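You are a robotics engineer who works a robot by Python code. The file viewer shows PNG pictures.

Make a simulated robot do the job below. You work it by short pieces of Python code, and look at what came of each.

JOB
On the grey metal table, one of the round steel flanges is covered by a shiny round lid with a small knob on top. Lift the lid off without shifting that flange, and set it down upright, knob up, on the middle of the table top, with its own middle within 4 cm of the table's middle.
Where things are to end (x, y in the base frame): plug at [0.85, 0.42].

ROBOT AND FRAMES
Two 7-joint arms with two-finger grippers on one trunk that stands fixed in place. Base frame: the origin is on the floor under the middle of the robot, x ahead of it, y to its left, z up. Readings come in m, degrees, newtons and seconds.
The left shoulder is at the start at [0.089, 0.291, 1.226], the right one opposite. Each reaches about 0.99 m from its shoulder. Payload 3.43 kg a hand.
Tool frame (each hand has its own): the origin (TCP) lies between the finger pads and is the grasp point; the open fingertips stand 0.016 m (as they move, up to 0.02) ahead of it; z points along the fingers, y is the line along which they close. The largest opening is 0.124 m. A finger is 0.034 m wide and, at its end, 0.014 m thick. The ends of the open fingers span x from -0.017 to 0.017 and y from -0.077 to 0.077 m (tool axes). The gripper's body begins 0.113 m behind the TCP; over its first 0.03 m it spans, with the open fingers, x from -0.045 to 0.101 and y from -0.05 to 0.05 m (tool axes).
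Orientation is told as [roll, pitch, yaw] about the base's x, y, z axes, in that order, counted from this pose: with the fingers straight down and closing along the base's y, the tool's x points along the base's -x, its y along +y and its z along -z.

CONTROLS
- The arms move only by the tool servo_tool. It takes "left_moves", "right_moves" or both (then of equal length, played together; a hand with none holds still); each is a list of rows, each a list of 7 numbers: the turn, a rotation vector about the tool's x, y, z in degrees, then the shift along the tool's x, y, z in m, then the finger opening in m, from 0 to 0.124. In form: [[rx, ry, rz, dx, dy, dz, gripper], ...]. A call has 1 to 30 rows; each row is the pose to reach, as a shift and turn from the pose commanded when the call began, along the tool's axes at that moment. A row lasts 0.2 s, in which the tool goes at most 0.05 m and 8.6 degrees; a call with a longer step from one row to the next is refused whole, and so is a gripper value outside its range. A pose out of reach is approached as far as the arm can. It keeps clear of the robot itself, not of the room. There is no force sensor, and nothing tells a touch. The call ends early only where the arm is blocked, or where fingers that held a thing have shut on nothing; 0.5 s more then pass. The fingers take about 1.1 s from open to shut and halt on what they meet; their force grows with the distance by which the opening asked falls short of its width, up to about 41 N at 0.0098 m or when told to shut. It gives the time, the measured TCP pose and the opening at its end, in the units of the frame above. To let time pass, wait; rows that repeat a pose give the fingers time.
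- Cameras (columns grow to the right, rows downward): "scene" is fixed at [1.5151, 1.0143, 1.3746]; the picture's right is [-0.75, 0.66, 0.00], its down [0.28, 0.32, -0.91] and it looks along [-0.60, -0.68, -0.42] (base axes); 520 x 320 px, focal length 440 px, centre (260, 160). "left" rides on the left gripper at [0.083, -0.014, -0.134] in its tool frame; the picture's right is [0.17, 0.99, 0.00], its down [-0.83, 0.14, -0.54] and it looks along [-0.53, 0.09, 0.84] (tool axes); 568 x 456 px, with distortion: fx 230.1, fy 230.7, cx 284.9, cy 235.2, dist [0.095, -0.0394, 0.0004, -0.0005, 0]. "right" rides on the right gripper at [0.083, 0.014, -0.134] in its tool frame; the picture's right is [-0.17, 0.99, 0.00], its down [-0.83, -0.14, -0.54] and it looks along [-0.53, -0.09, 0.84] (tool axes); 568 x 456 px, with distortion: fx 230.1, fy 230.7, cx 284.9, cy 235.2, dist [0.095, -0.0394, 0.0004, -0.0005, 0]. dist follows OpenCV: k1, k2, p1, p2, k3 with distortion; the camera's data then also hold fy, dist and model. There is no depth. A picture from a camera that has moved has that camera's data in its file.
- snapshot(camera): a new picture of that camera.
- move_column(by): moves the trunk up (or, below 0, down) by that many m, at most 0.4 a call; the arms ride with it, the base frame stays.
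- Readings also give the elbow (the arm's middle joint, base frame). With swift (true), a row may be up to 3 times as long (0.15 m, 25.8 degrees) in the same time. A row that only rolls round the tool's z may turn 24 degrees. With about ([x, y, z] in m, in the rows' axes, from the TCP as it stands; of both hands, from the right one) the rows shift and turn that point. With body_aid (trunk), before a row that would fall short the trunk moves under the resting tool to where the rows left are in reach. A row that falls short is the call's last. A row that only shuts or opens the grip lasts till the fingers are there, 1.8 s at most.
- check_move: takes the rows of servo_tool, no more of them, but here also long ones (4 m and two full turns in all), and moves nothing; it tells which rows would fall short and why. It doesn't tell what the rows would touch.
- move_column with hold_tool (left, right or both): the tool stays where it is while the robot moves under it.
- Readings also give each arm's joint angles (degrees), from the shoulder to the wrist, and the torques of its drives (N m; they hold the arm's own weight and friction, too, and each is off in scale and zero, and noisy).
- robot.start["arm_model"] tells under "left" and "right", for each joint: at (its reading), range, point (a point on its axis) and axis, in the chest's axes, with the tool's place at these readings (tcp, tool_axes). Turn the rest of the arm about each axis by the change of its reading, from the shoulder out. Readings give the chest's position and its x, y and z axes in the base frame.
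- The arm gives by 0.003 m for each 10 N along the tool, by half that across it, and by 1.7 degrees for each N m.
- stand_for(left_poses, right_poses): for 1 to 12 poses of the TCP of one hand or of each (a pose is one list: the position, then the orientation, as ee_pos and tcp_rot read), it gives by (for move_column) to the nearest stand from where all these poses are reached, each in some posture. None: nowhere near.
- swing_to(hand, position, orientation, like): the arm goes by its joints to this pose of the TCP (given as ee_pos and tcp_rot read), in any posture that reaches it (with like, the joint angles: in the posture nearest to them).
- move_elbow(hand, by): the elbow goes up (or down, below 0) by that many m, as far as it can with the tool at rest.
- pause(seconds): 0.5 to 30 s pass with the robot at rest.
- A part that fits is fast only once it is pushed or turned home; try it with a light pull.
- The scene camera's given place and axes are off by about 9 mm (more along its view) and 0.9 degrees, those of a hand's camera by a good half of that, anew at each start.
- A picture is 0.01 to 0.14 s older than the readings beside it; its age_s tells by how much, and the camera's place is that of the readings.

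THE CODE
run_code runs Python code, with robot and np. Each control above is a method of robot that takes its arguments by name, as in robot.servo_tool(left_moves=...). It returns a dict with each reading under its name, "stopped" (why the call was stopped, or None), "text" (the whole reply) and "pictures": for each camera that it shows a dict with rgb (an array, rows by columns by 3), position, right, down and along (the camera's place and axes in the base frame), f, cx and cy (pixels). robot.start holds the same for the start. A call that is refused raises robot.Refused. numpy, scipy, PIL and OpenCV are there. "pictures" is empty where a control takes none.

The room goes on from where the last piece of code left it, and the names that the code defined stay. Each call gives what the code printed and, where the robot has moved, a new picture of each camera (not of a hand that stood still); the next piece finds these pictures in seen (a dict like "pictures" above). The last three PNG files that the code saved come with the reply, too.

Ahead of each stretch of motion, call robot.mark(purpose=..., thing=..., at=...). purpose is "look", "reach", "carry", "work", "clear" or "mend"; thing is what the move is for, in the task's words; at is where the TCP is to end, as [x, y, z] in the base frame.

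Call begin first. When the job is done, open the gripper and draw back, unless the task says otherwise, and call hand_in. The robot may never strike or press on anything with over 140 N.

Request:
begin()

```text
The code runs in /workdir/runs/start0.
clock: 0.0
left_ee_pos: [0.4801, 0.5222, 1.0737]
left_tcp_rot: [0.0, 0.0, 0.0]
left_opening: 0.1239
left_joint angles: [9.3, 125.3, 23.8, 107.8, -76.2, 29.6, 125.8]
left_joint torques: [15.45, 15.46, 8.12, -3.78, -0.04, 0.08, 0.05]
left_elbow: [0.2055, 0.599, 1.4291]
right_ee_pos: [0.5107, 0.0069, 1.1232]
right_tcp_rot: [0.2, -0.1, -0.3]
right_opening: 0.124
right_joint angles: [169.6, -1.8, -116.5, 93.5, -58.0, 45.8, -172.5]
right_joint torques: [21.67, 6.33, 7.93, -10.9, 0.02, -0.28, 0.33]
right_elbow: [0.356, -0.2523, 1.5022]
trunk travel left (down, up): [-0.381, 0.209]
chest position: [0.071, -0.0003, 1.2366]
chest axes: [[0.8496, 0.0003, -0.5275], [-0.0004, 1.0, 0.0], [0.5275, 0.0002, 0.8496]]
at 0 s; pictures: scene, right, left
```

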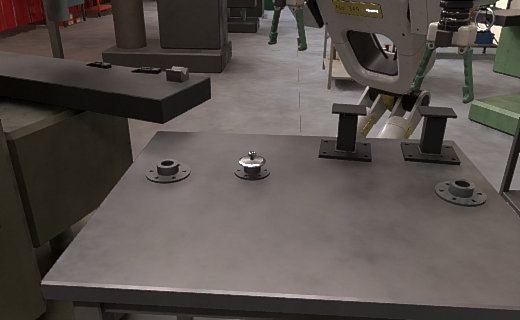

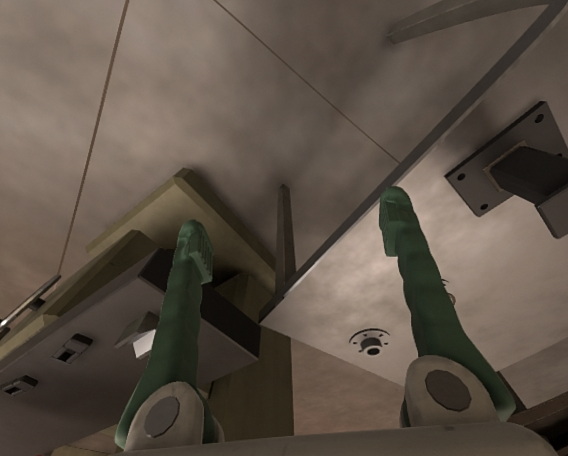

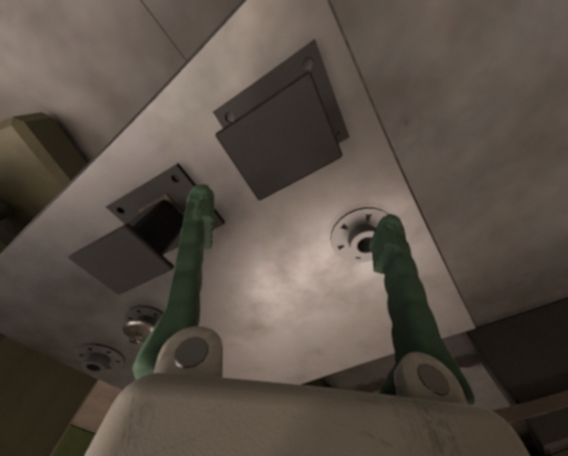

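```python
from PIL import Image
import cv2
S=robot.start
print(S.keys())
P=S['pictures']
for k,v in P.items():
    print(k,{a:b for a,b in v.items() if a!='rgb'})
Image.fromarray(P['scene']['rgb']).resize((1560,960),Image.BICUBIC).save('s.png')
Image.fromarray(P['left']['rgb']).resize((1420,1140),Image.BICUBIC).save('l.png')
Image.fromarray(P['right']['rgb']).resize((1420,1140),Image.BICUBIC).save('r.png')
print(S['arm_model'])
```

```text
dict_keys(['stopped', 'text', 'clock', 'left_ee_pos', 'left_tcp_rot', 'left_opening', 'left_joint angles', 'left_joint torques', 'left_elbow', 'right_ee_pos', 'right_tcp_rot', 'right_opening', 'right_joint angles', 'right_joint torques', 'right_elbow', 'trunk travel left (down, up)', 'chest position', 'chest axes', 'pictures', 'arm_model'])
scene {'position': array([1.5151, 1.0143, 1.3746]), 'right': array([-0.7535,  0.6574,  0.    ]), 'down': array([ 0.2777,  0.3184, -0.9064]), 'along': array([-0.5958, -0.683 , -0.4225]), 'f': 439.6, 'cx': 260.0, 'cy': 160.0, 'age_s': 0.049}
right {'position': array([0.4281, 0.0181, 1.2576]), 'right': array([0.1692, 0.9855, 0.0057]), 'down': array([ 0.8297, -0.1456,  0.5389]), 'along': array([ 0.532 , -0.0865, -0.8423]), 'f': 230.1, 'cx': 284.9, 'cy': 235.2, 'fy': 230.7, 'dist': array([ 0.095 , -0.0394,  0.0004, -0.0005,  0.    ]), 'model': 'radial', 'age_s': 0.025}
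left {'position': array([0.3974, 0.5087, 1.2087]), 'right': array([-1.667e-01,  9.860e-01, -4.000e-04]), 'down': array([0.8295, 0.1406, 0.5405]), 'along': array([ 0.533 ,  0.0898, -0.8414]), 'f': 230.1, 'cx': 284.9, 'cy': 235.2, 'fy': 230.7, 'dist': array([ 0.095 , -0.0394,  0.0004, -0.0005,  0.    ]), 'model': 'radial', 'age_s': 0.029}
{'left': {'at': [9.32, 125.31, 23.77, 107.8, -76.18, 29.61, 125.76], 'range': [[-66.0, 170.0], [-23.0, 147.0], [-147.0, 147.0], [2.0, 144.0], [-84.0, 84.0], [-115.0, 115.0], [-172.0, 172.0]], 'point': [[0.02, 0.2161, 0.0], [0.02, 0.291, 0.0], [0.0092, 0.3852, 0.0658], [0.0113, 0.5975, 0.2347], [0.2471, 0.4906, 0.3325], [0.3036, 0.5228, 0.2855], [0.3326, 0.5228, 0.2387]], 'axis': [[0.0, -1.0, 0.0], [0.9868, 0.0, 0.1619], [0.0936, -0.8161, -0.5704], [0.5187, 0.5289, -0.6717], [-0.1707, -0.7058, -0.6876], [-0.6896, 0.584, -0.4282], [-0.5275, 0.0, 0.8496]], 'slides': [False, False, False, False, False, False, False], 'tcp': [0.4328, 0.5228, 0.0773], 'tool_axes': [[-0.8496, -0.0005, -0.5275], [-0.0004, 1.0, -0.0003], [0.5275, 0.0, -0.8496]]}, 'right': {'at': [169.6, -1.82, -116.55, 93.5, -57.98, 45.8, -172.46], 'range': [[-66.0, 170.0], [-23.0, 147.0], [-147.0, 147.0], [2.0, 144.0], [-84.0, 84.0], [-115.0, 115.0], [-172.0, 172.0]], 'point': [[0.02, -0.216, 0.0], [0.02, -0.291, 0.0], [0.0408, -0.2873, 0.1135], [0.1034, -0.25, 0.3748], [0.2262, -0.0024, 0.3598], [0.3043, 0.0051, 0.3426], [0.3334, 0.0053, 0.2959]], 'axis': [[0.0, -1.0, 0.0], [0.9836, 0.0, -0.1806], [0.1805, 0.0318, 0.9831], [-0.8824, 0.4467, 0.1476], [0.2067, 0.0863, 0.9746], [-0.1095, 0.9919, -0.0646], [0.5297, 0.0033, -0.8482]], 'slides': [False, False, False, False, False, False, False], 'tcp': [0.4341, 0.0059, 0.1348], 'tool_axes': [[-0.8482, 0.0042, -0.5297], [0.0018, 1.0, 0.005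], [0.5297, 0.0033, -0.8482]]}}
at 0 s; pictures: s.png, l.png, r.png
```

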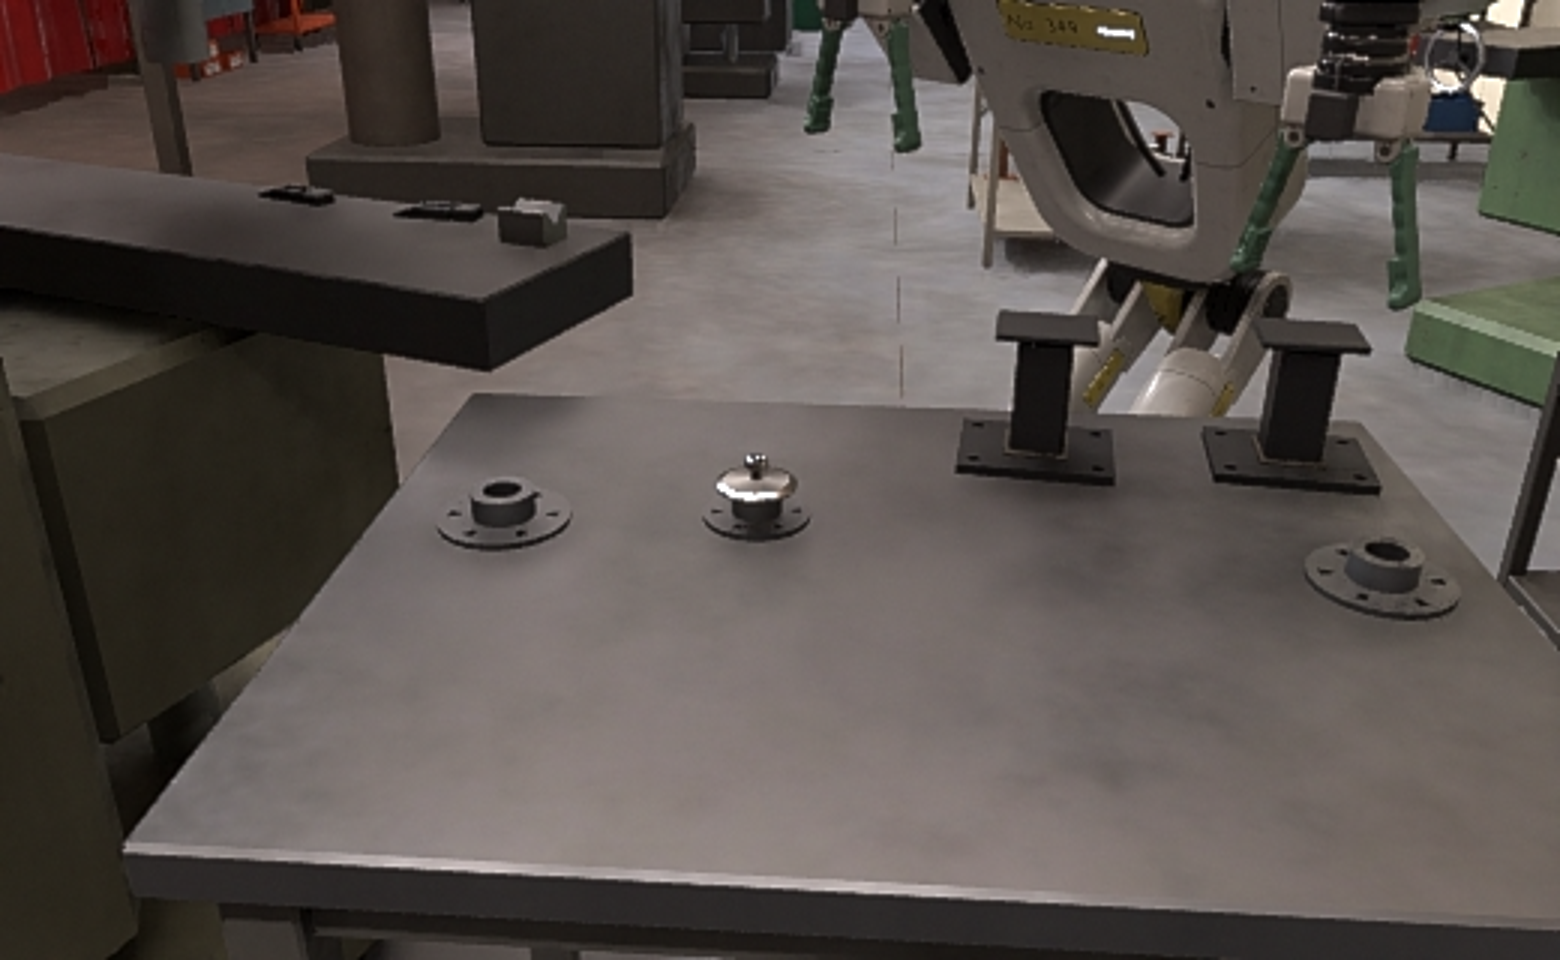

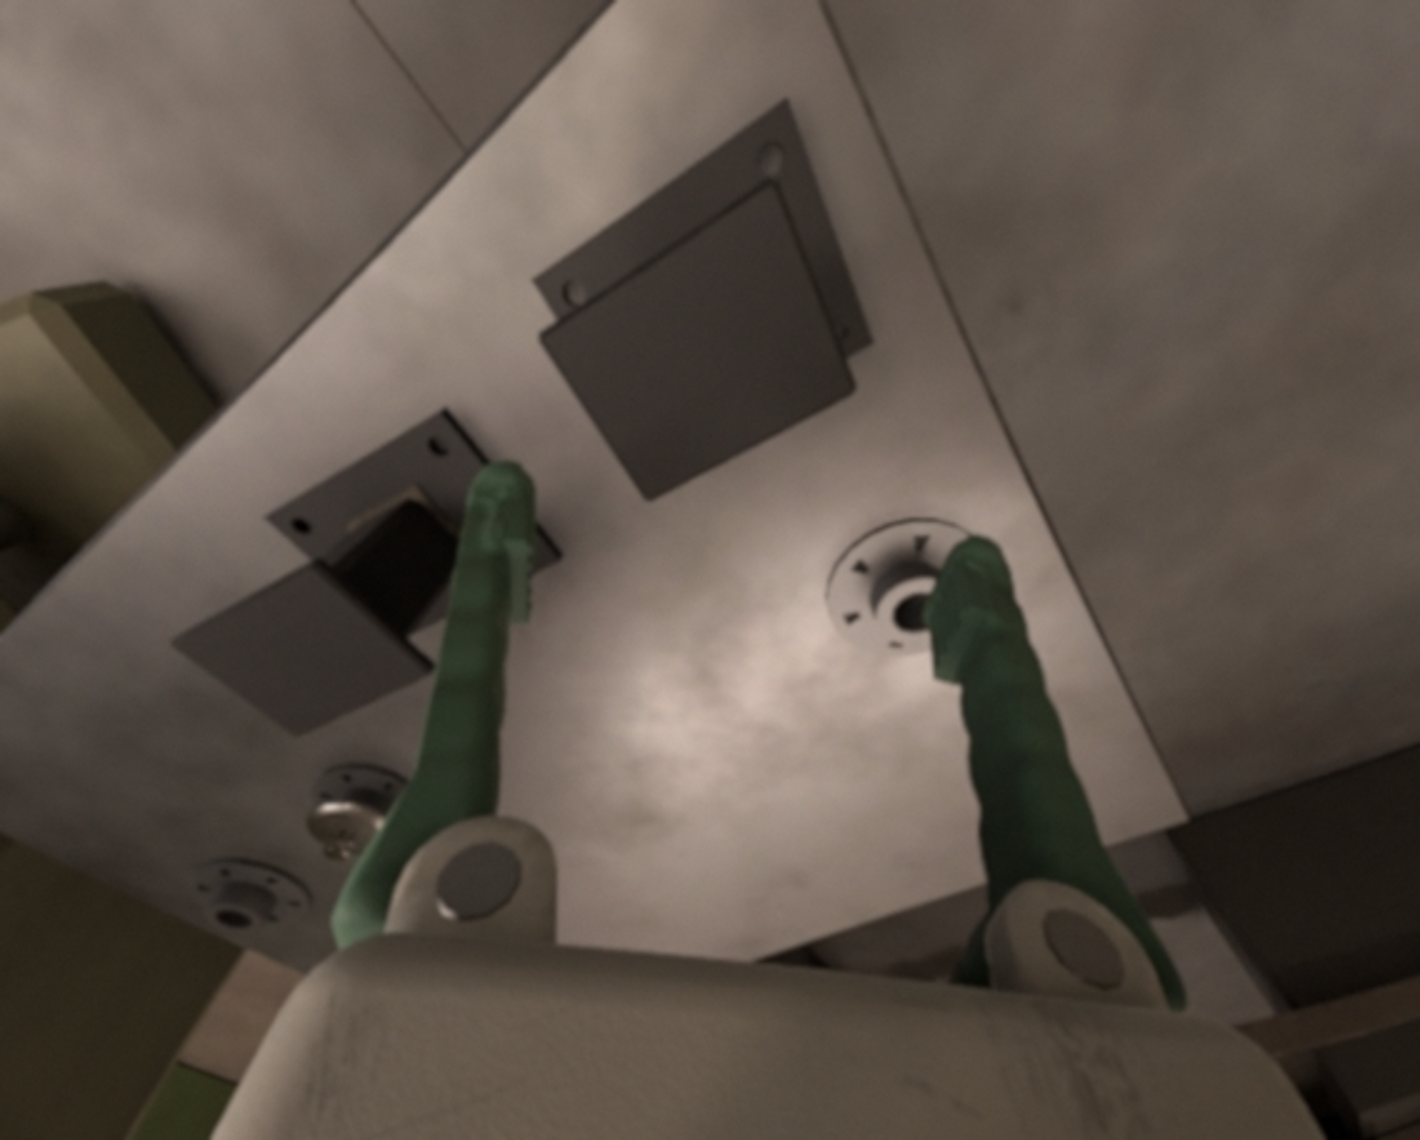

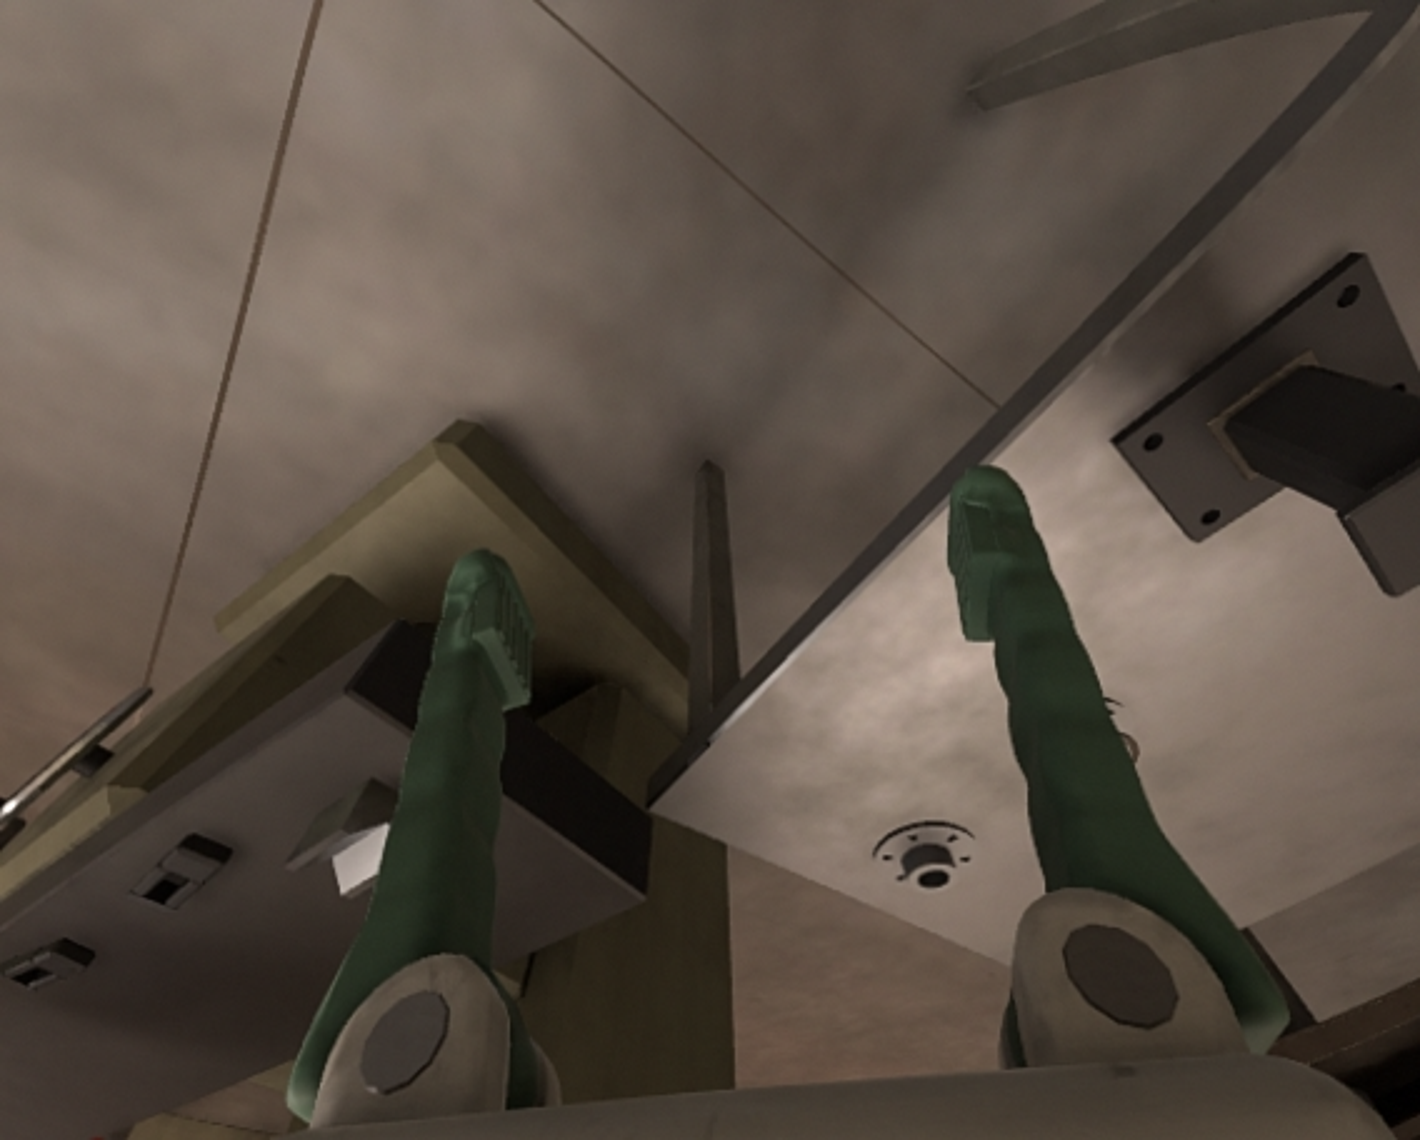

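```python
def ray(c,u,v):
    if 'dist' in c:
        K=np.array([[c['f'],0,c['cx']],[0,c['fy'],c['cy']],[0,0,1]])
        x,y=cv2.undistortPointsIter(np.array([[[u,v]]],float),K,np.array(c['dist']),None,None,(3,100,1e-9))[0,0]
    else:
        x,y=(u-c['cx'])/c['f'],(v-c['cy'])/c['f']
    d=x*np.array(c['right'])+y*np.array(c['down'])+np.array(c['along'])
    return np.array(c['position']),d/np.linalg.norm(d)
def proj(c,p):
    d=np.array(p)-c['position']
    x,y,z=d@c['right'],d@c['down'],d@c['along']
    x/=z;y/=z
    if 'dist' in c:
        k1,k2,p1,p2,k3=c['dist'];r=x*x+y*y;s=1+k1*r+k2*r*r+k3*r**3
        x,y=x*s+2*p1*x*y+p2*(r+2*x*x),y*s+p1*(r+2*y*y)+2*p2*x*y
        return np.array([c['cx']+c['f']*x,c['cy']+c['fy']*y])
    return np.array([c['cx']+c['f']*x,c['cy']+c['f']*y])
def tri(obs):
    A=np.zeros((3,3));b=np.zeros(3);R=[ray(*o) for o in obs]
    for o,d in R:
        M=np.eye(3)-np.outer(d,d);A+=M;b+=M@o
    p=np.linalg.solve(A,b)
    return p.round(4),[round(float(np.linalg.norm(np.cross(p-o,d))),4) for o,d in R]
def onz(c,u,v,z):
    o,d=ray(c,u,v);return (o+d*(z-o[2])/d[2]).round(4)
def crop(c,u,v,r,name,s=10):
    im=Image.fromarray(c['rgb']).crop((u-r,v-r,u+r,v+r)).resize((2*r*s,2*r*s),Image.BICUBIC);im.save(name)
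sc,L,R_=P['scene'],P['left'],P['right']
s=lambda u,v:(sc,u/3,v/3)
l=lambda u,v:(L,u/2.5,v/2.5)
r=lambda u,v:(R_,u/2.5,v/2.5)
print('cornerA',tri([s(472,394),r(652,808)]))
print('fl1',tri([s(502,489),r(933,879),l(232,918)]))
print('knob',tri([s(756,461),l(341,850)]))
print('fl3',tri([s(1388,550),l(915,612)]))
print('ped1 base corner',tri([s(963,421),l(267,517),r(1113,440)]))
print('ped1 base corner',tri([s(1113,430),l(446,410),r(1364,255)]))
print('ped1 top corner',tri([s(999,311),l(172,642),r(1394,597)]))
print('ped2 top corner',tri([s(1370,348),l(855,388)]))
print('ped2 top corner',tri([s(1260,341),l(650,499)]))
crop(sc,252,165,30,'a.png',16)
crop(L,140,325,35,'b.png',14)
```

```text
cornerA (array([ 0.9246, -0.131 ,  0.8815]), [0.0079, 0.0079])
fl1 (array([1.0464, 0.1457, 0.9028]), [0.0158, 0.0019, 0.0142])
knob (array([0.8859, 0.2759, 0.9254]), [0.0151, 0.0151])
fl3 (array([0.5871, 0.661 , 0.908 ]), [0.0091, 0.0091])
ped1 base corner (array([0.6043, 0.2549, 0.8806]), [0.0146, 0.012, 0.0051])
ped1 base corner (array([0.5168, 0.3663, 0.8845]), [0.0142, 0.0131, 0.0033])
ped1 top corner (array([0.619 , 0.296 , 1.0118]), [0.0078, 0.0247, 0.021])
ped2 top corner (array([0.4424, 0.5551, 1.0072]), [0.0099, 0.0099])
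ped2 top corner (array([0.4977, 0.4886, 1.0037]), [0.0129, 0.0129])
at 0 s; pictures: a.png, b.png
```

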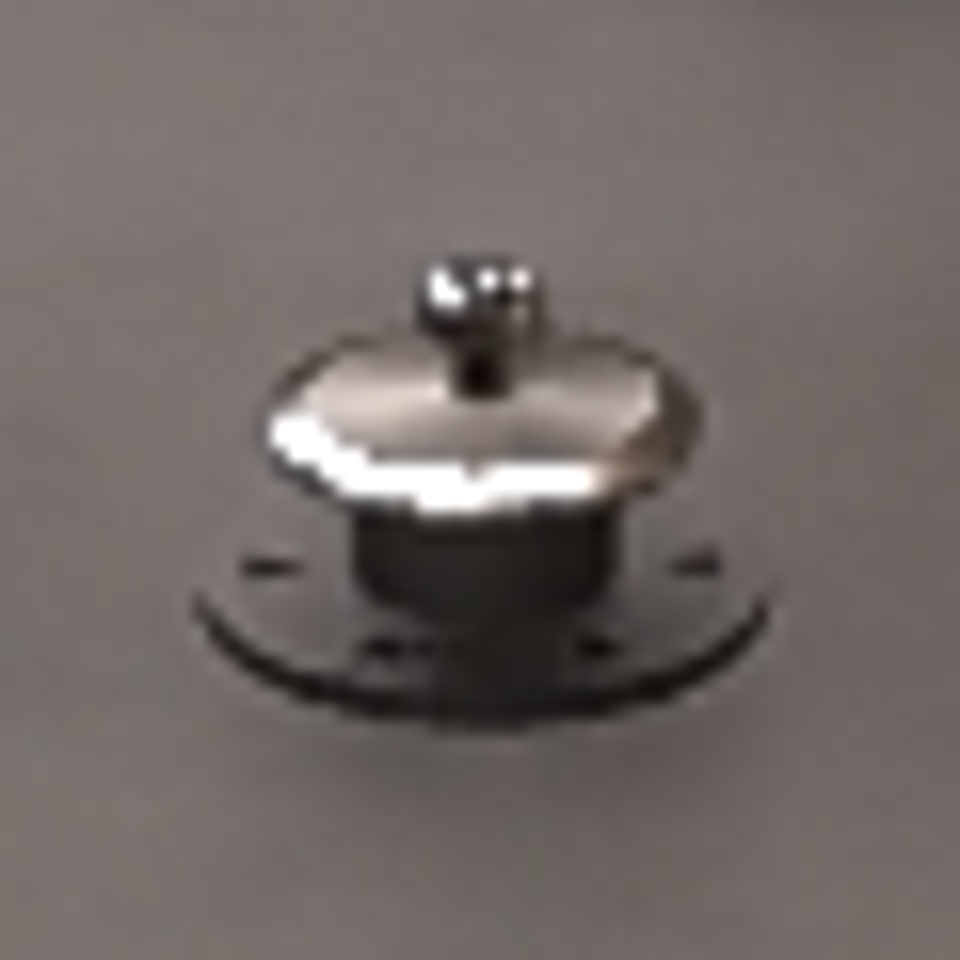

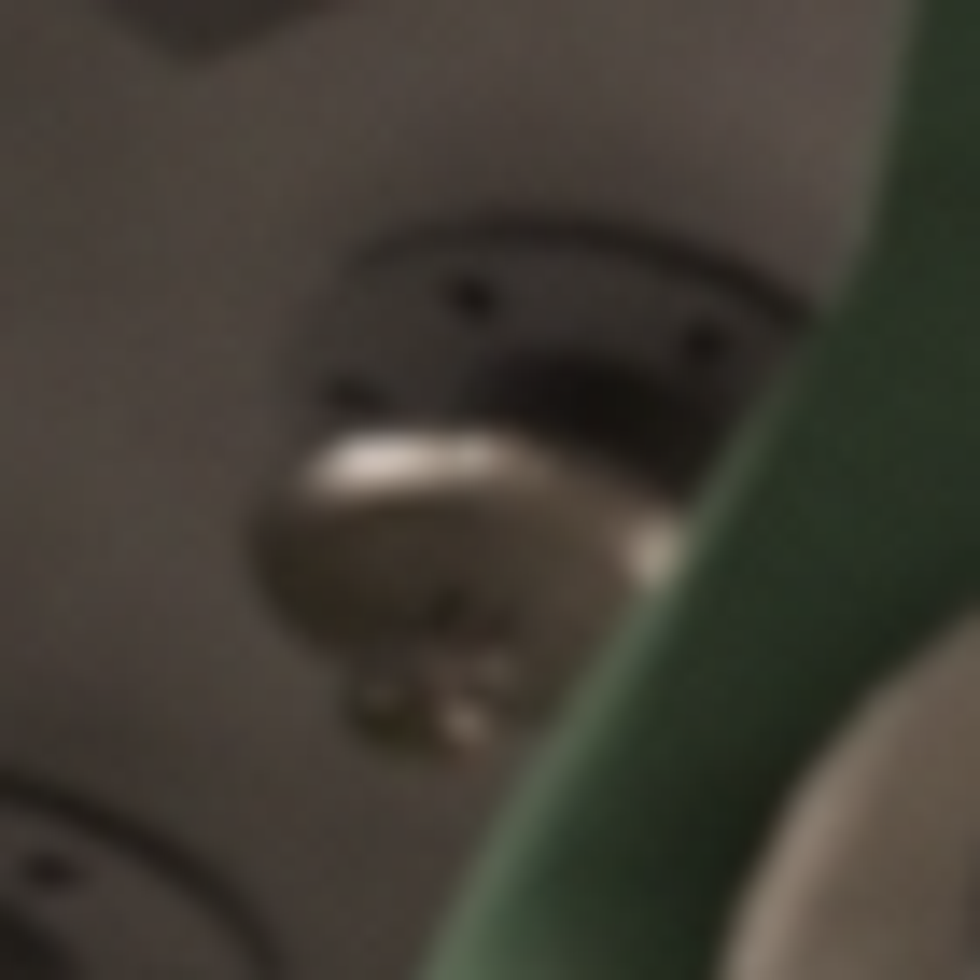

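```python
from scipy.spatial.transform import Rotation as Rot
from scipy.optimize import least_squares
R0=np.diag([-1.,1,-1])
def toolR(rpy): return Rot.from_euler('xyz',rpy,degrees=True).as_matrix()@R0
tips=[]
for h,px in (('left',[(1243,272),(1402,308)]),('right',[(816,133),(907,151)])):
    Rt=toolR(S[h+'_tcp_rot'])
    for sy,q in zip((-1,1),px):
        p=np.array(S[h+'_ee_pos'])+Rt@[0,sy*0.0695,0.016]
        tips.append((p,np.array(q)/3));print(proj(sc,p)*3,q)
def adj(c,x):
    c=dict(c);M=Rot.from_rotvec(np.radians(x[:3])).as_matrix()
    B=np.array([c['right'],c['down'],c['along']]).T
    B2=B@M
    c['right'],c['down'],c['along']=B2.T
    c['position']=np.array(c['position'])+B@x[3:6]
    return c
pts={'A':[s(472,394),r(652,808)],'fl1':[s(502,489),r(933,879),l(232,918)],'knob':[(sc,252.1,153.7),(L,136.6,340.3)],'fl3':[s(1388,550),l(917,612)],
'p1a':[s(963,421),l(267,517),r(1113,440)],'p1b':[s(1113,430),l(444,410),r(1364,255)],'p1c':[s(957,463),r(1198,542)],'p1d':[s(1115,476),l(558,556)],
'p1t':[s(999,311),l(172,642),r(1343,517)],'p1t2':[s(996,335),l(297,736),r(1397,597)],'p1t3':[s(1099,340),l(430,668)],'p1t4':[s(1097,316),l(316,564)],
'p2t':[s(1370,348),l(855,388)],'p2t2':[s(1260,341),l(650,499)],'p2t3':[s(1356,324),l(775,182)],'p2b':[s(1381,483),l(872,343)],'p2b2':[s(1203,428),l(534,279)],'p2b3':[s(1357,437),l(788,99)]}
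names=list(pts);idx={id(sc):0,id(L):1,id(R_):2}
def res(x):
    cs=[adj(c,x[6*i:6*i+6]) for i,c in enumerate((sc,L,R_))]
    o=[]
    for j,n in enumerate(names):
        for c,u,v in pts[n]: o+=list((proj(cs[idx[id(c)]],x[18+3*j:21+3*j])-[u,v])/0.7)
    for p,q in tips:o+=list((proj(cs[0],p)-q)/1.0)
    o+=list(x[:3]/0.7)+list(x[3:6]/0.007)
    for i in (1,2):o+=list(x[6*i:6*i+3]/0.4)+list(x[6*i+3:6*i+6]/0.004)
    return np.array(o)
x0=np.r_[np.zeros(18),np.concatenate([tri(pts[n])[0] for n in names])]
f=least_squares(res,x0,loss='soft_l1');x=f.x
np.set_printoptions(suppress=True,precision=4)
print(x[:18].reshape(3,6));print(res(x).round(1))
for j,n in enumerate(names):print(n,x[18+3*j:21+3*j])
cal={'scene':x[:6],'left':x[6:12],'right':x[12:18]}
sc2,L2,R2=[adj(P[k],cal[k]) for k in('scene','left','right')]
for z in(0.86,0.87,0.88):
    cs=[onz(sc2,472/3,394/3,z),onz(sc2,1361/3,423/3,z),onz(L2,1188/2.5,820/2.5,z),onz(sc2,124/3,846/3,z)]
    print(z,cs,np.mean(cs,0))
```

```text
[1257.55287407  271.857001  ] (1243, 272)
[1417.14763773  309.00791448] (1402, 308)
[824.79110681 134.35735809] (816, 133)
[916.58245442 152.86699666] (907, 151)
[[-0.0109  0.2136 -0.3306  0.0073  0.0037 -0.0021]
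 [-0.193  -0.449  -0.0816 -0.0083  0.0034 -0.011 ]
 [-0.0724 -0.0906  0.3368 -0.0001  0.0012 -0.0011]]
[ 0.2  0.2 -0.1  0.2  0.2 -0.1 -0.4 -0.1  0.2  0.3  0.4  0.8 -0.4  0.3
 -0.1  0.   0.1 -0.  -0.2  0.1 -0.  -1.9  0.4  1.6 -0.6  0.8 -0.2  0.
  0.3 -0.1 -0.1  0.   0.  -0.   0.1  0.  -0.   0.  -0.4 -0.3  0.1  0.4
 -0.1 -0.5  0.2 -1.3  0.3 -0.  -0.2  0.  -0.  -0.   0.  -0.   0.1  0.1
 -0.   0.   0.6  0.  -0.2  0.   1.6  0.4 -0.4  0.1 -0.4 -0.   0.1 -0.
  0.   0.  -0.   0.  -0.2 -0.1  0.1 -0.  -0.3 -0.   0.1 -0.   0.3 -0.5
 -0.1  0.1 -0.3 -0.5 -0.3 -0.2 -0.   0.3 -0.5  1.   0.5 -0.3 -0.5 -1.1
 -0.2 -2.1  0.8 -2.7 -0.2 -0.2  0.8 -0.   0.3 -0.3]
A [ 0.9187 -0.1287  0.8802]
fl1 [1.0399 0.142  0.9089]
knob [0.8795 0.2746 0.9311]
fl3 [0.5901 0.6652 0.9092]
p1a [0.6014 0.2531 0.8866]
p1b [0.5159 0.3643 0.8883]
p1c [0.6855 0.3207 0.8901]
p1d [0.5995 0.4284 0.8896]
p1t [0.6021 0.2862 1.0063]
p1t2 [0.6545 0.3286 1.0076]
p1t3 [0.5996 0.3959 1.0063]
p1t4 [0.5481 0.3558 1.0068]
p2t [0.4403 0.5572 1.0063]
p2t2 [0.4949 0.4892 1.006 ]
p2t3 [0.3881 0.516  1.0062]
p2b [0.441  0.5896 0.8924]
p2b2 [0.4417 0.4149 0.8883]
p2b3 [0.3559 0.5238 0.8907]
0.86 [array([ 0.894 , -0.1777,  0.86  ]), array([0.244 , 0.4773, 0.86  ]), array([0.8048, 1.0162, 0.86  ]), array([1.3999, 0.3276, 0.86  ])] [0.8357 0.4108 0.86  ]
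0.87 [array([ 0.9061, -0.1542,  0.87  ]), array([0.2687, 0.4879, 0.87  ]), array([0.7935, 1.0019, 0.87  ]), array([1.4021, 0.3411, 0.87  ])] [0.8426 0.4192 0.87  ]
0.88 [array([ 0.9181, -0.1308,  0.88  ]), array([0.2935, 0.4986, 0.88  ]), array([0.7821, 0.9875, 0.88  ]), array([1.4043, 0.3547, 0.88  ])] [0.8495 0.4275 0.88  ]
at 0 s; pictures: none, as the robot has not moved
```

```python
for pitch in (0,-10,-20,-30):
    o=robot.stand_for(left_poses=[[0.88,0.275,0.93,0,pitch,0],[0.88,0.275,1.0,0,pitch,0],[0.85,0.42,1.0,0,pitch,0],[0.85,0.42,0.91,0,pitch,0]])
    print(pitch,o['text'])
def row(cur_p,cur_R,p,Rn,g):
    return list(np.degrees(Rot.from_matrix(cur_R.T@Rn).as_rotvec()))+list(cur_R.T@(np.array(p)-cur_p))+[g]
p0=np.array(S['left_ee_pos']);Rc=toolR(S['left_tcp_rot'])
print(toolR([0,-20,0])[:,2])
for pitch in (0,-10,-20,-30):
    Rn=toolR([0,pitch,0])
    o=robot.check_move(left_moves=[row(p0,Rc,p,Rn,0.06) for p in ([0.84,0.29,1.03],[0.88,0.275,0.99],[0.88,0.275,0.93],[0.88,0.275,0.99],[0.85,0.42,0.97],[0.85,0.42,0.91])])
    print(pitch,o['text'])
crop(sc,440,75,40,'a.png',12)
crop(sc,287,30,30,'b.png',14)
```

```text
0 by: None
-10 by: None
-20 by: -0.1
-30 by: -0.2
[ 0.342   0.     -0.9397]
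0 left hand would fall short: row 1, 2, 3, 4, 5, 6 (row 1: joint 2, 5 at its end (1 is at the shoulder); short by 0.204 m and 0.0 degrees; the last pose is in reach with the trunk moved by -0.2 m; with body_aid the robot looks for a place from which the rows are in reach)
-10 left hand would fall short: row 1, 2, 3, 4, 5, 6 (row 1: joint 2, 5 at its end (1 is at the shoulder); short by 0.158 m and 3.0 degrees; another posture of the arm reaches the last pose; with body_aid the robot looks for a place from which the rows are in reach)
-20 left hand would fall short: row 1, 2, 3, 4, 5, 6 (row 1: joint 2, 5 at its end (1 is at the shoulder); short by 0.11 m and 4.0 degrees; another posture of the arm reaches the last pose; with body_aid the robot looks for a place from which the rows are in reach)
-30 left hand would fall short: row 1, 2, 3, 4, 5 (row 1: joint 2 at its end (1 is at the shoulder); short by 0.061 m and 4.0 degrees; another posture of the arm reaches the last pose; with body_aid the robot looks for a place from which the rows are in reach)
at 0 s; pictures: scene, a.png, b.png
```

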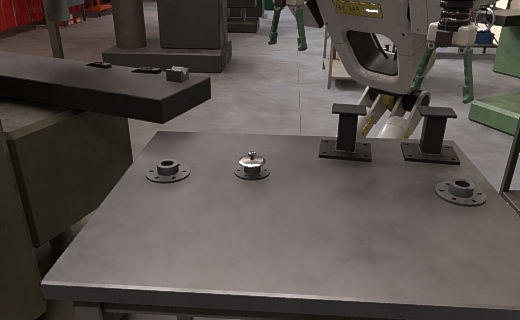

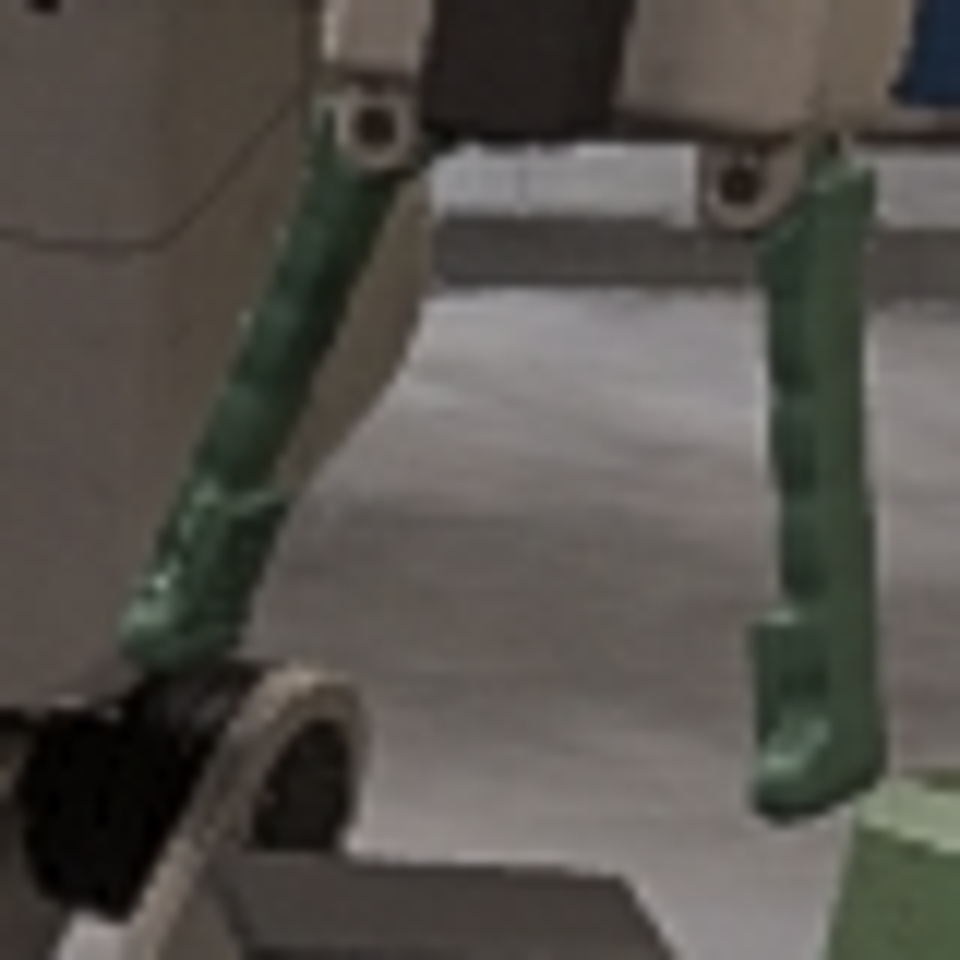

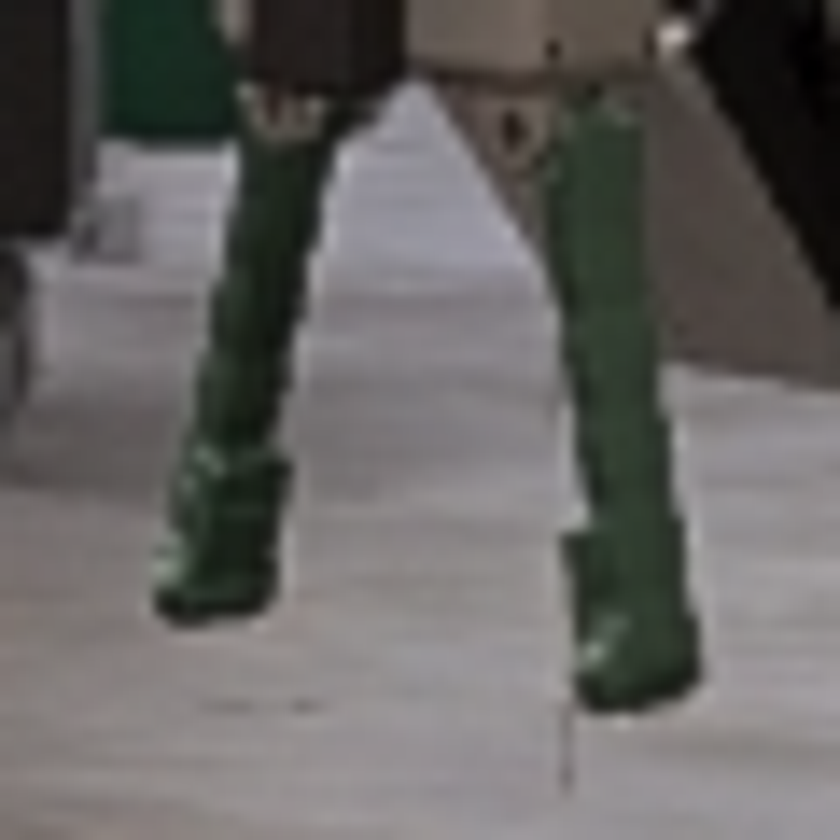

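```python
AM=S['arm_model']
def fk(h,q,cp,cA,full=False):
    m=AM[h];Rm=np.eye(3);t=np.zeros(3);P_=[]
    for i in range(7):
        a=np.array(m['axis'][i]);a=a/np.linalg.norm(a);p=np.array(m['point'][i])
        P_.append(Rm@p+t)
        Ri=Rot.from_rotvec(a*np.radians(q[i]-m['at'][i])).as_matrix()
        t=Rm@(p-Ri@p)+t;Rm=Rm@Ri
    C=np.array(cA).T
    p=C@(Rm@np.array(m['tcp'])+t)+cp;Rt=C@Rm@np.array(m['tool_axes']).T
    if full:return p,Rt,[C@a+cp for a in P_]
    return p,Rt
cp=np.array(S['chest position']);cA=np.array(S['chest axes'])
print(fk('left',S['left_joint angles'],cp,cA,True))
def ik(h,p,Rn,q0,cp,cA,w=1e-5,marg=3):
    rg=np.array(AM[h]['range'],float)
    def f(q):
        a,B=fk(h,q,cp,cA)
        return np.r_[a-p,0.3*Rot.from_matrix(Rn.T@B).as_rotvec(),w*(q-q0)]
    o=least_squares(f,np.clip(q0,rg[:,0]+marg+.1,rg[:,1]-marg-.1),bounds=(rg[:,0]+marg,rg[:,1]-marg),max_nfev=60)
    return o.x,np.linalg.norm(o.fun[:6])
for pitch in (0,-5,-10,-15,-20,-25,-30):
  for yaw in (0,-30,30,90,-90):
    Rn=Rot.from_euler('y',pitch,degrees=True)*Rot.from_euler('z',yaw,degrees=True)
    e=list(Rn.as_euler('xyz',degrees=True))
    o=robot.stand_for(left_poses=[[0.88,0.275,0.935]+e,[0.88,0.275,0.98]+e,[0.85,0.42,0.96]+e,[0.85,0.42,0.91]+e])
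    print(pitch,yaw,o['text'])
```

```text
(array([0.4793, 0.5226, 1.0739]), array([[-1.0001, -0.0016, -0.0001],
       [-0.0015,  1.    ,  0.    ],
       [ 0.0001, -0.    , -1.0001]]), [array([0.0879, 0.2158, 1.226 ]), array([0.0879, 0.2907, 1.226 ]), array([0.1134, 0.3849, 1.2876]), array([0.2042, 0.5973, 1.43  ]), array([0.4562, 0.4904, 1.3887]), array([0.4793, 0.5226, 1.319 ]), array([0.4793, 0.5226, 1.2639])])
0 0 by: None
0 -30 by: None
0 30 by: None
0 90 by: None
0 -90 by: None
-5 0 by: None
-5 -30 by: None
-5 30 by: None
-5 90 by: None
-5 -90 by: None
-10 0 by: None
-10 -30 by: None
-10 30 by: None
-10 90 by: None
-10 -90 by: None
-15 0 by: None
-15 -30 by: None
-15 30 by: None
-15 90 by: None
-15 -90 by: None
-20 0 by: -0.2
-20 -30 by: -0.2
-20 30 by: -0.2
-20 90 by: -0.2
-20 -90 by: -0.2
-25 0 by: -0.2
-25 -30 by: -0.2
-25 30 by: -0.2
-25 90 by: -0.2
-25 -90 by: -0.2
-30 0 by: -0.2
-30 -30 by: -0.2
-30 30 by: -0.2
-30 90 by: -0.2
-30 -90 by: -0.2
at 0 s; pictures: scene
```

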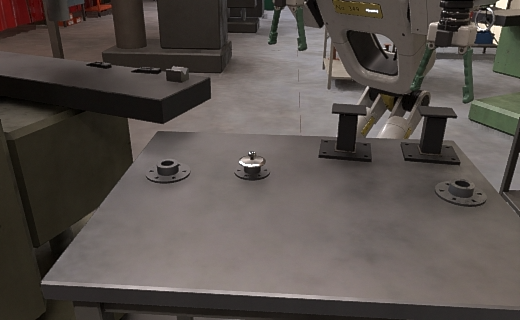

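```python
rng=np.random.default_rng(0)
q0=np.array(S['left_joint angles'])
rg=np.array(AM['left']['range'],float)
for pitch in (-10,-15,-20,-25,-30,-40,-50):
    for p in ([0.88,0.275,0.935],[0.88,0.275,0.98]):
        Rn=toolR([0,pitch,0]);q,e=ik('left',np.array(p),Rn,q0,cp,cA)
        print(pitch,p,q.round(0),round(e,4),fk('left',q,cp,cA,True)[2][3], robot.stand_for(left_poses=[p+[0,pitch,0]])['text'])
for xx in (0.76,0.78,0.8,0.82,0.84,0.86,0.88):
    print(xx,[robot.stand_for(left_poses=[[xx,0.275,z,0,0,0]])['text'] for z in (0.7,0.8,0.9,0.94,0.98)])
```

```text
-10 [0.88, 0.275, 0.935] [-58. 144.  89.  69. -64.  -6. 121.] 0.1277 [0.418  0.491  1.2286] by: None
-10 [0.88, 0.275, 0.98] [-54. 144.  89.  69. -67.  -4. 122.] 0.1286 [0.417  0.491  1.2521] by: None
-15 [0.88, 0.275, 0.935] [-59. 144.  90.  69. -62.  -9. 120.] 0.1118 [0.418  0.491  1.2236] by: -0.3
-15 [0.88, 0.275, 0.98] [-54. 144.  89.  70. -65.  -7. 122.] 0.1126 [0.4173 0.491  1.2476] by: None
-20 [0.88, 0.275, 0.935] [-60. 144.  91.  70. -60. -12. 120.] 0.0964 [0.4179 0.491  1.2178] by: -0.2
-20 [0.88, 0.275, 0.98] [-55. 144.  90.  71. -63. -10. 121.] 0.0969 [0.4176 0.491  1.2424] by: -0.2
-25 [0.88, 0.275, 0.935] [-61. 144.  92.  71. -57. -15. 119.] 0.0814 [0.4177 0.491  1.2114] by: -0.2
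-25 [0.88, 0.275, 0.98] [-56. 144.  91.  72. -61. -13. 121.] 0.0817 [0.4178 0.491  1.2365] by: -0.2
-30 [0.88, 0.275, 0.935] [-62. 144.  92.  72. -55. -19. 118.] 0.0669 [0.4173 0.491  1.204 ] by: -0.2
-30 [0.88, 0.275, 0.98] [-58. 144.  92.  73. -58. -17. 120.] 0.067 [0.418  0.491  1.2298] by: -0.2
-40 [0.88, 0.275, 0.935] [-63. 144.  90.  75. -47. -25. 118.] 0.0403 [0.4168 0.491  1.1981] by: -0.2
-40 [0.88, 0.275, 0.98] [-61. 144.  94.  76. -52. -25. 118.] 0.0393 [0.4177 0.4911 1.2131] by: -0.2
-50 [0.88, 0.275, 0.935] [-63. 144.  84.  78. -36. -32. 118.] 0.0187 [0.4164 0.4911 1.1949] by: -0.1
-50 [0.88, 0.275, 0.98] [-63. 144.  92.  79. -44. -33. 116.] 0.0147 [0.4169 0.491  1.1995] by: -0.1
0.76 ['by: -0.3', 'by: -0.2', 'by: -0.2', 'by: -0.2', 'by: -0.1']
0.78 ['by: -0.3', 'by: -0.3', 'by: -0.2', 'by: -0.1', 'by: None']
0.8 ['by: -0.3', 'by: -0.3', 'by: None', 'by: -0.1', 'by: -0.1']
0.82 ['by: -0.3', 'by: None', 'by: -0.2', 'by: None', 'by: None']
0.84 ['by: -0.3', 'by: None', 'by: None', 'by: None', 'by: None']
0.86 ['by: None', 'by: None', 'by: None', 'by: None', 'by: None']
0.88 ['by: None', 'by: None', 'by: None', 'by: None', 'by: None']
at 0 s; pictures: scene
```

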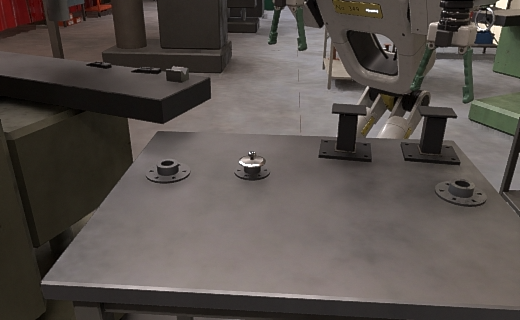

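```python
for pitch in (-15,-20,-25,-30,-40):
    for p in ([0.88,0.275,0.935],[0.88,0.275,0.98]):
        Rn=toolR([0,pitch,0])
        for seed in ([120,30,-90,40,-60,0,120],[110,5,0,30,0,-60,0],[110,5,0,30,0,60,0],[140,20,-140,40,-40,40,150]):
            q,e=ik('left',np.array(p),Rn,np.array(seed,float),cp,cA)
            print(pitch,p,q.round(0),round(e,4),fk('left',q,cp,cA,True)[2][3])
```

```text
-15 [0.88, 0.275, 0.935] [ 127.   -0. -144.   18.  -52.   44.  130.] 0.0145 [0.4734 0.2699 1.2355]
-15 [0.88, 0.275, 0.935] [103.  -1.  -1.  30.   0. -87.   1.] 0.0 [0.4623 0.2829 1.1319]
-15 [0.88, 0.275, 0.935] [116.   2. -10.   5. -32. -71.  32.] 0.0 [0.4738 0.302  1.2173]
-15 [0.88, 0.275, 0.935] [ 127.   -0. -144.   18.  -52.   44.  130.] 0.0145 [0.4734 0.2699 1.2355]
-15 [0.88, 0.275, 0.98] [ 131.   -0. -144.   20.  -55.   45.  129.] 0.0159 [0.4717 0.2707 1.2632]
-15 [0.88, 0.275, 0.98] [106.  -1.  -1.  32.   0. -91.   1.] 0.0 [0.4664 0.2828 1.1499]
-15 [0.88, 0.275, 0.98] [119.   3.  -8.   5. -35. -75.  34.] 0.0 [0.4735 0.3042 1.2409]
-15 [0.88, 0.275, 0.98] [ 131.   -0. -144.   20.  -55.   45.  129.] 0.0159 [0.4717 0.2707 1.2632]
-20 [0.88, 0.275, 0.935] [ 128.    1. -138.   21.  -53.   36.  129.] 0.0 [0.4735 0.2783 1.2408]
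-20 [0.88, 0.275, 0.935] [ 96.  -1.  -1.  44.   0. -88.   1.] 0.0 [0.4483 0.2834 1.0875]
-20 [0.88, 0.275, 0.935] [113.   6. -23.  14. -55. -62.  58.] 0.0 [0.4718 0.3198 1.1966]
-20 [0.88, 0.275, 0.935] [ 131.    3. -144.   30.  -45.   37.  138.] 0.0 [0.4725 0.2926 1.2602]
-20 [0.88, 0.275, 0.98] [ 132.    1. -140.   22.  -54.   39.  129.] 0.0 [0.4715 0.2776 1.2679]
-20 [0.88, 0.275, 0.98] [ 99.  -1.  -1.  45.   0. -92.   1.] 0.0 [0.455  0.2833 1.1067]
-20 [0.88, 0.275, 0.98] [121.   5. -26.   5. -57. -59.  59.] 0.0 [0.473  0.3077 1.2488]
-20 [0.88, 0.275, 0.98] [ 134.    3. -144.   29.  -49.   40.  136.] 0.0 [0.4697 0.2893 1.2834]
-25 [0.88, 0.275, 0.935] [ 124.   11. -100.   30.  -64.    1.  111.] 0.0 [0.4717 0.3319 1.2368]
-25 [0.88, 0.275, 0.935] [ 91.  -1.  -1.  53.   0. -87.   1.] 0.0 [0.4346 0.2841 1.0561]
-25 [0.88, 0.275, 0.935] [ 91.  -1.  -1.  53.   1. -87.   1.] 0.0 [0.4345 0.2839 1.0561]
-25 [0.88, 0.275, 0.935] [ 136.    8. -144.   46.  -38.   25.  146.] 0.0 [0.4662 0.3276 1.2943]
-25 [0.88, 0.275, 0.98] [ 128.   10. -100.   29.  -67.    2.  111.] 0.0 [0.4705 0.3272 1.2627]
-25 [0.88, 0.275, 0.98] [ 94.  -1.  -1.  54.   0. -91.   1.] 0.0 [0.4433 0.2839 1.0752]
-25 [0.88, 0.275, 0.98] [ 94.  -1.  -1.  54.   1. -91.   1.] 0.0 [0.4433 0.2838 1.0752]
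-25 [0.88, 0.275, 0.98] [ 140.    8. -144.   47.  -40.   28.  145.] 0.0 [0.4604 0.3272 1.321 ]
-30 [0.88, 0.275, 0.935] [123.  18. -96.  45. -60.  -9. 116.] 0.0 [0.4631 0.3817 1.2308]
-30 [0.88, 0.275, 0.935] [ 87.  -1.  -2.  60.   0. -84.   1.] 0.0 [0.4207 0.2848 1.0303]
-30 [0.88, 0.275, 0.935] [ 87.  -1.  -2.  60.   1. -84.   1.] 0.0 [0.4207 0.2846 1.0303]
-30 [0.88, 0.275, 0.935] [ 138.   12. -142.   55.  -35.   15.  148.] 0.0 [0.4608 0.3506 1.3066]
-30 [0.88, 0.275, 0.98] [127.  18. -95.  45. -64.  -8. 116.] 0.0 [0.4623 0.3803 1.2562]
-30 [0.88, 0.275, 0.98] [ 90.  -1.  -1.  61.   1. -89.   1.] 0.0 [0.431  0.2846 1.049 ]
-30 [0.88, 0.275, 0.98] [ 90.  -1.  -1.  61.   1. -89.   1.] 0.0 [0.431  0.2846 1.049 ]
-30 [0.88, 0.275, 0.98] [ 142.   12. -142.   56.  -37.   18.  148.] 0.0 [0.4538 0.3512 1.3337]
-40 [0.88, 0.275, 0.935] [120.  27. -95.  63. -51. -21. 120.] 0.0 [0.4456 0.4356 1.2147]
-40 [0.88, 0.275, 0.935] [ 79.  -0.  -2.  70.   1. -77.   1.] 0.0 [0.3923 0.2869 0.9885]
-40 [0.88, 0.275, 0.935] [ 79.  -0.  -2.  70.   1. -77.   1.] 0.0 [0.3923 0.2865 0.9885]
-40 [0.88, 0.275, 0.935] [ 139.   17. -142.   68.  -29.   -2.  151.] 0.0 [0.4523 0.3819 1.3154]
-40 [0.88, 0.275, 0.98] [124.  27. -93.  64. -55. -20. 121.] 0.0 [0.4452 0.4365 1.2389]
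-40 [0.88, 0.275, 0.98] [ 82.  -0.  -2.  72.   1. -82.   1.] 0.0 [0.405  0.2866 1.0058]
-40 [0.88, 0.275, 0.98] [ 82.  -0.  -2.  72.   1. -82.   1.] 0.0 [0.405  0.2864 1.0057]
-40 [0.88, 0.275, 0.98] [ 144.   17. -141.   69.  -32.    0.  151.] 0.0 [0.4437 0.3845 1.3432]
at 0 s; pictures: none, as the robot has not moved
```

```python
Rn=toolR([0,-24,0]);pre=np.array([0.825,0.275,1.06])
for seed in ([124,11,-100,30,-64,1,111],[120,20,-70,40,-75,-25,100],[131,3,-135,30,-45,37,138]):
    q1,e=ik('left',pre,Rn,np.array(seed,float),cp,cA)
    print(q1.round(0),e)
    for t in np.linspace(0,1,11):
        p,B,J=fk('left',q0+(q1-q0)*t,cp,cA,True)
        d=(pre-p0)/np.linalg.norm(pre-p0)
        print('  ',p,B[:,2].round(2),J[3].round(2),np.linalg.norm(np.cross(p-p0,d)).round(3))
```

```text
[136.  21. -94.  53. -78.  -3. 122.] 2.1689546761036127e-06
   [0.4793 0.5226 1.0739] [-0.  0. -1.] [0.2  0.6  1.43] 0.0
   [0.4719 0.594  1.0647] [ 0.12 -0.09 -0.99] [0.15 0.64 1.39] 0.055
   [0.4666 0.6355 1.0266] [ 0.21 -0.18 -0.96] [0.12 0.66 1.32] 0.098
   [0.4775 0.6409 0.9712] [ 0.27 -0.28 -0.92] [0.11 0.68 1.25] 0.141
   [0.5098 0.6108 0.9156] [ 0.29 -0.38 -0.88] [0.14 0.67 1.19] 0.182
   [0.559  0.5529 0.8753] [ 0.28 -0.45 -0.85] [0.19 0.65 1.14] 0.209
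   [0.6164 0.4796 0.8591] [ 0.24 -0.49 -0.84] [0.26 0.62 1.13] 0.215
   [0.6737 0.4054 0.869 ] [ 0.2  -0.47 -0.86] [0.33 0.58 1.14] 0.198
   [0.7278 0.3426 0.9042] [ 0.2  -0.37 -0.91] [0.39 0.52 1.18] 0.16
   [0.7788 0.299  0.9659] [ 0.27 -0.21 -0.94] [0.43 0.46 1.24] 0.096
   [0.825 0.275 1.06 ] [ 0.41  0.   -0.91] [0.45 0.4  1.31] 0.0
[133.  21. -87.  51. -81.  -8. 120.] 2.2317596559058232e-06
   [0.4793 0.5226 1.0739] [-0.  0. -1.] [0.2  0.6  1.43] 0.0
   [0.4743 0.5955 1.0671] [ 0.13 -0.08 -0.99] [0.15 0.64 1.39] 0.057
   [0.47   0.6401 1.0314] [ 0.22 -0.16 -0.96] [0.12 0.66 1.32] 0.1
   [0.4805 0.6497 0.9774] [ 0.28 -0.25 -0.93] [0.11 0.67 1.25] 0.143
   [0.512  0.624  0.9218] [ 0.31 -0.34 -0.89] [0.14 0.67 1.19] 0.183
   [0.561  0.5697 0.8804] [ 0.3  -0.42 -0.86] [0.19 0.65 1.14] 0.21
   [0.619  0.4981 0.8628] [ 0.26 -0.45 -0.85] [0.26 0.62 1.12] 0.216
   [0.6775 0.423  0.8719] [ 0.23 -0.44 -0.87] [0.33 0.58 1.13] 0.198
   [0.7321 0.3566 0.907 ] [ 0.22 -0.35 -0.91] [0.39 0.52 1.17] 0.157
   [0.7818 0.3067 0.9684] [ 0.28 -0.2  -0.94] [0.43 0.46 1.23] 0.093
   [0.825 0.275 1.06 ] [ 0.41  0.   -0.91] [0.45 0.4  1.3 ] 0.0
[ 151.   16. -133.   63.  -53.   22.  143.] 2.6772804020420976e-06
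   [0.4793 0.5226 1.0739] [-0.  0. -1.] [0.2  0.6  1.43] 0.0
   [0.4618 0.5849 1.0504] [ 0.1  -0.14 -0.98] [0.14 0.64 1.38] 0.047
   [0.4552 0.6064 0.9983] [ 0.19 -0.29 -0.94] [0.11 0.67 1.31] 0.095
   [0.4712 0.5844 0.9354] [ 0.24 -0.44 -0.87] [0.11 0.68 1.24] 0.147
   [0.5086 0.5251 0.8816] [ 0.24 -0.57 -0.79] [0.15 0.67 1.18] 0.192
   [0.5569 0.4432 0.8494] [ 0.19 -0.65 -0.74] [0.21 0.65 1.14] 0.222
   [0.6054 0.3582 0.8407] [ 0.12 -0.67 -0.74] [0.29 0.61 1.13] 0.234
   [0.6515 0.2897 0.8519] [ 0.07 -0.61 -0.79] [0.36 0.56 1.16] 0.231
   [0.7012 0.252  0.8832] [ 0.09 -0.47 -0.88] [0.41 0.5  1.22] 0.201
   [0.7609 0.2495 0.9459] [ 0.2  -0.26 -0.95] [0.44 0.44 1.3 ] 0.129
   [0.825 0.275 1.06 ] [ 0.41  0.   -0.91] [0.43 0.38 1.39] 0.0
at 0 s; pictures: none, as the robot has not moved
```

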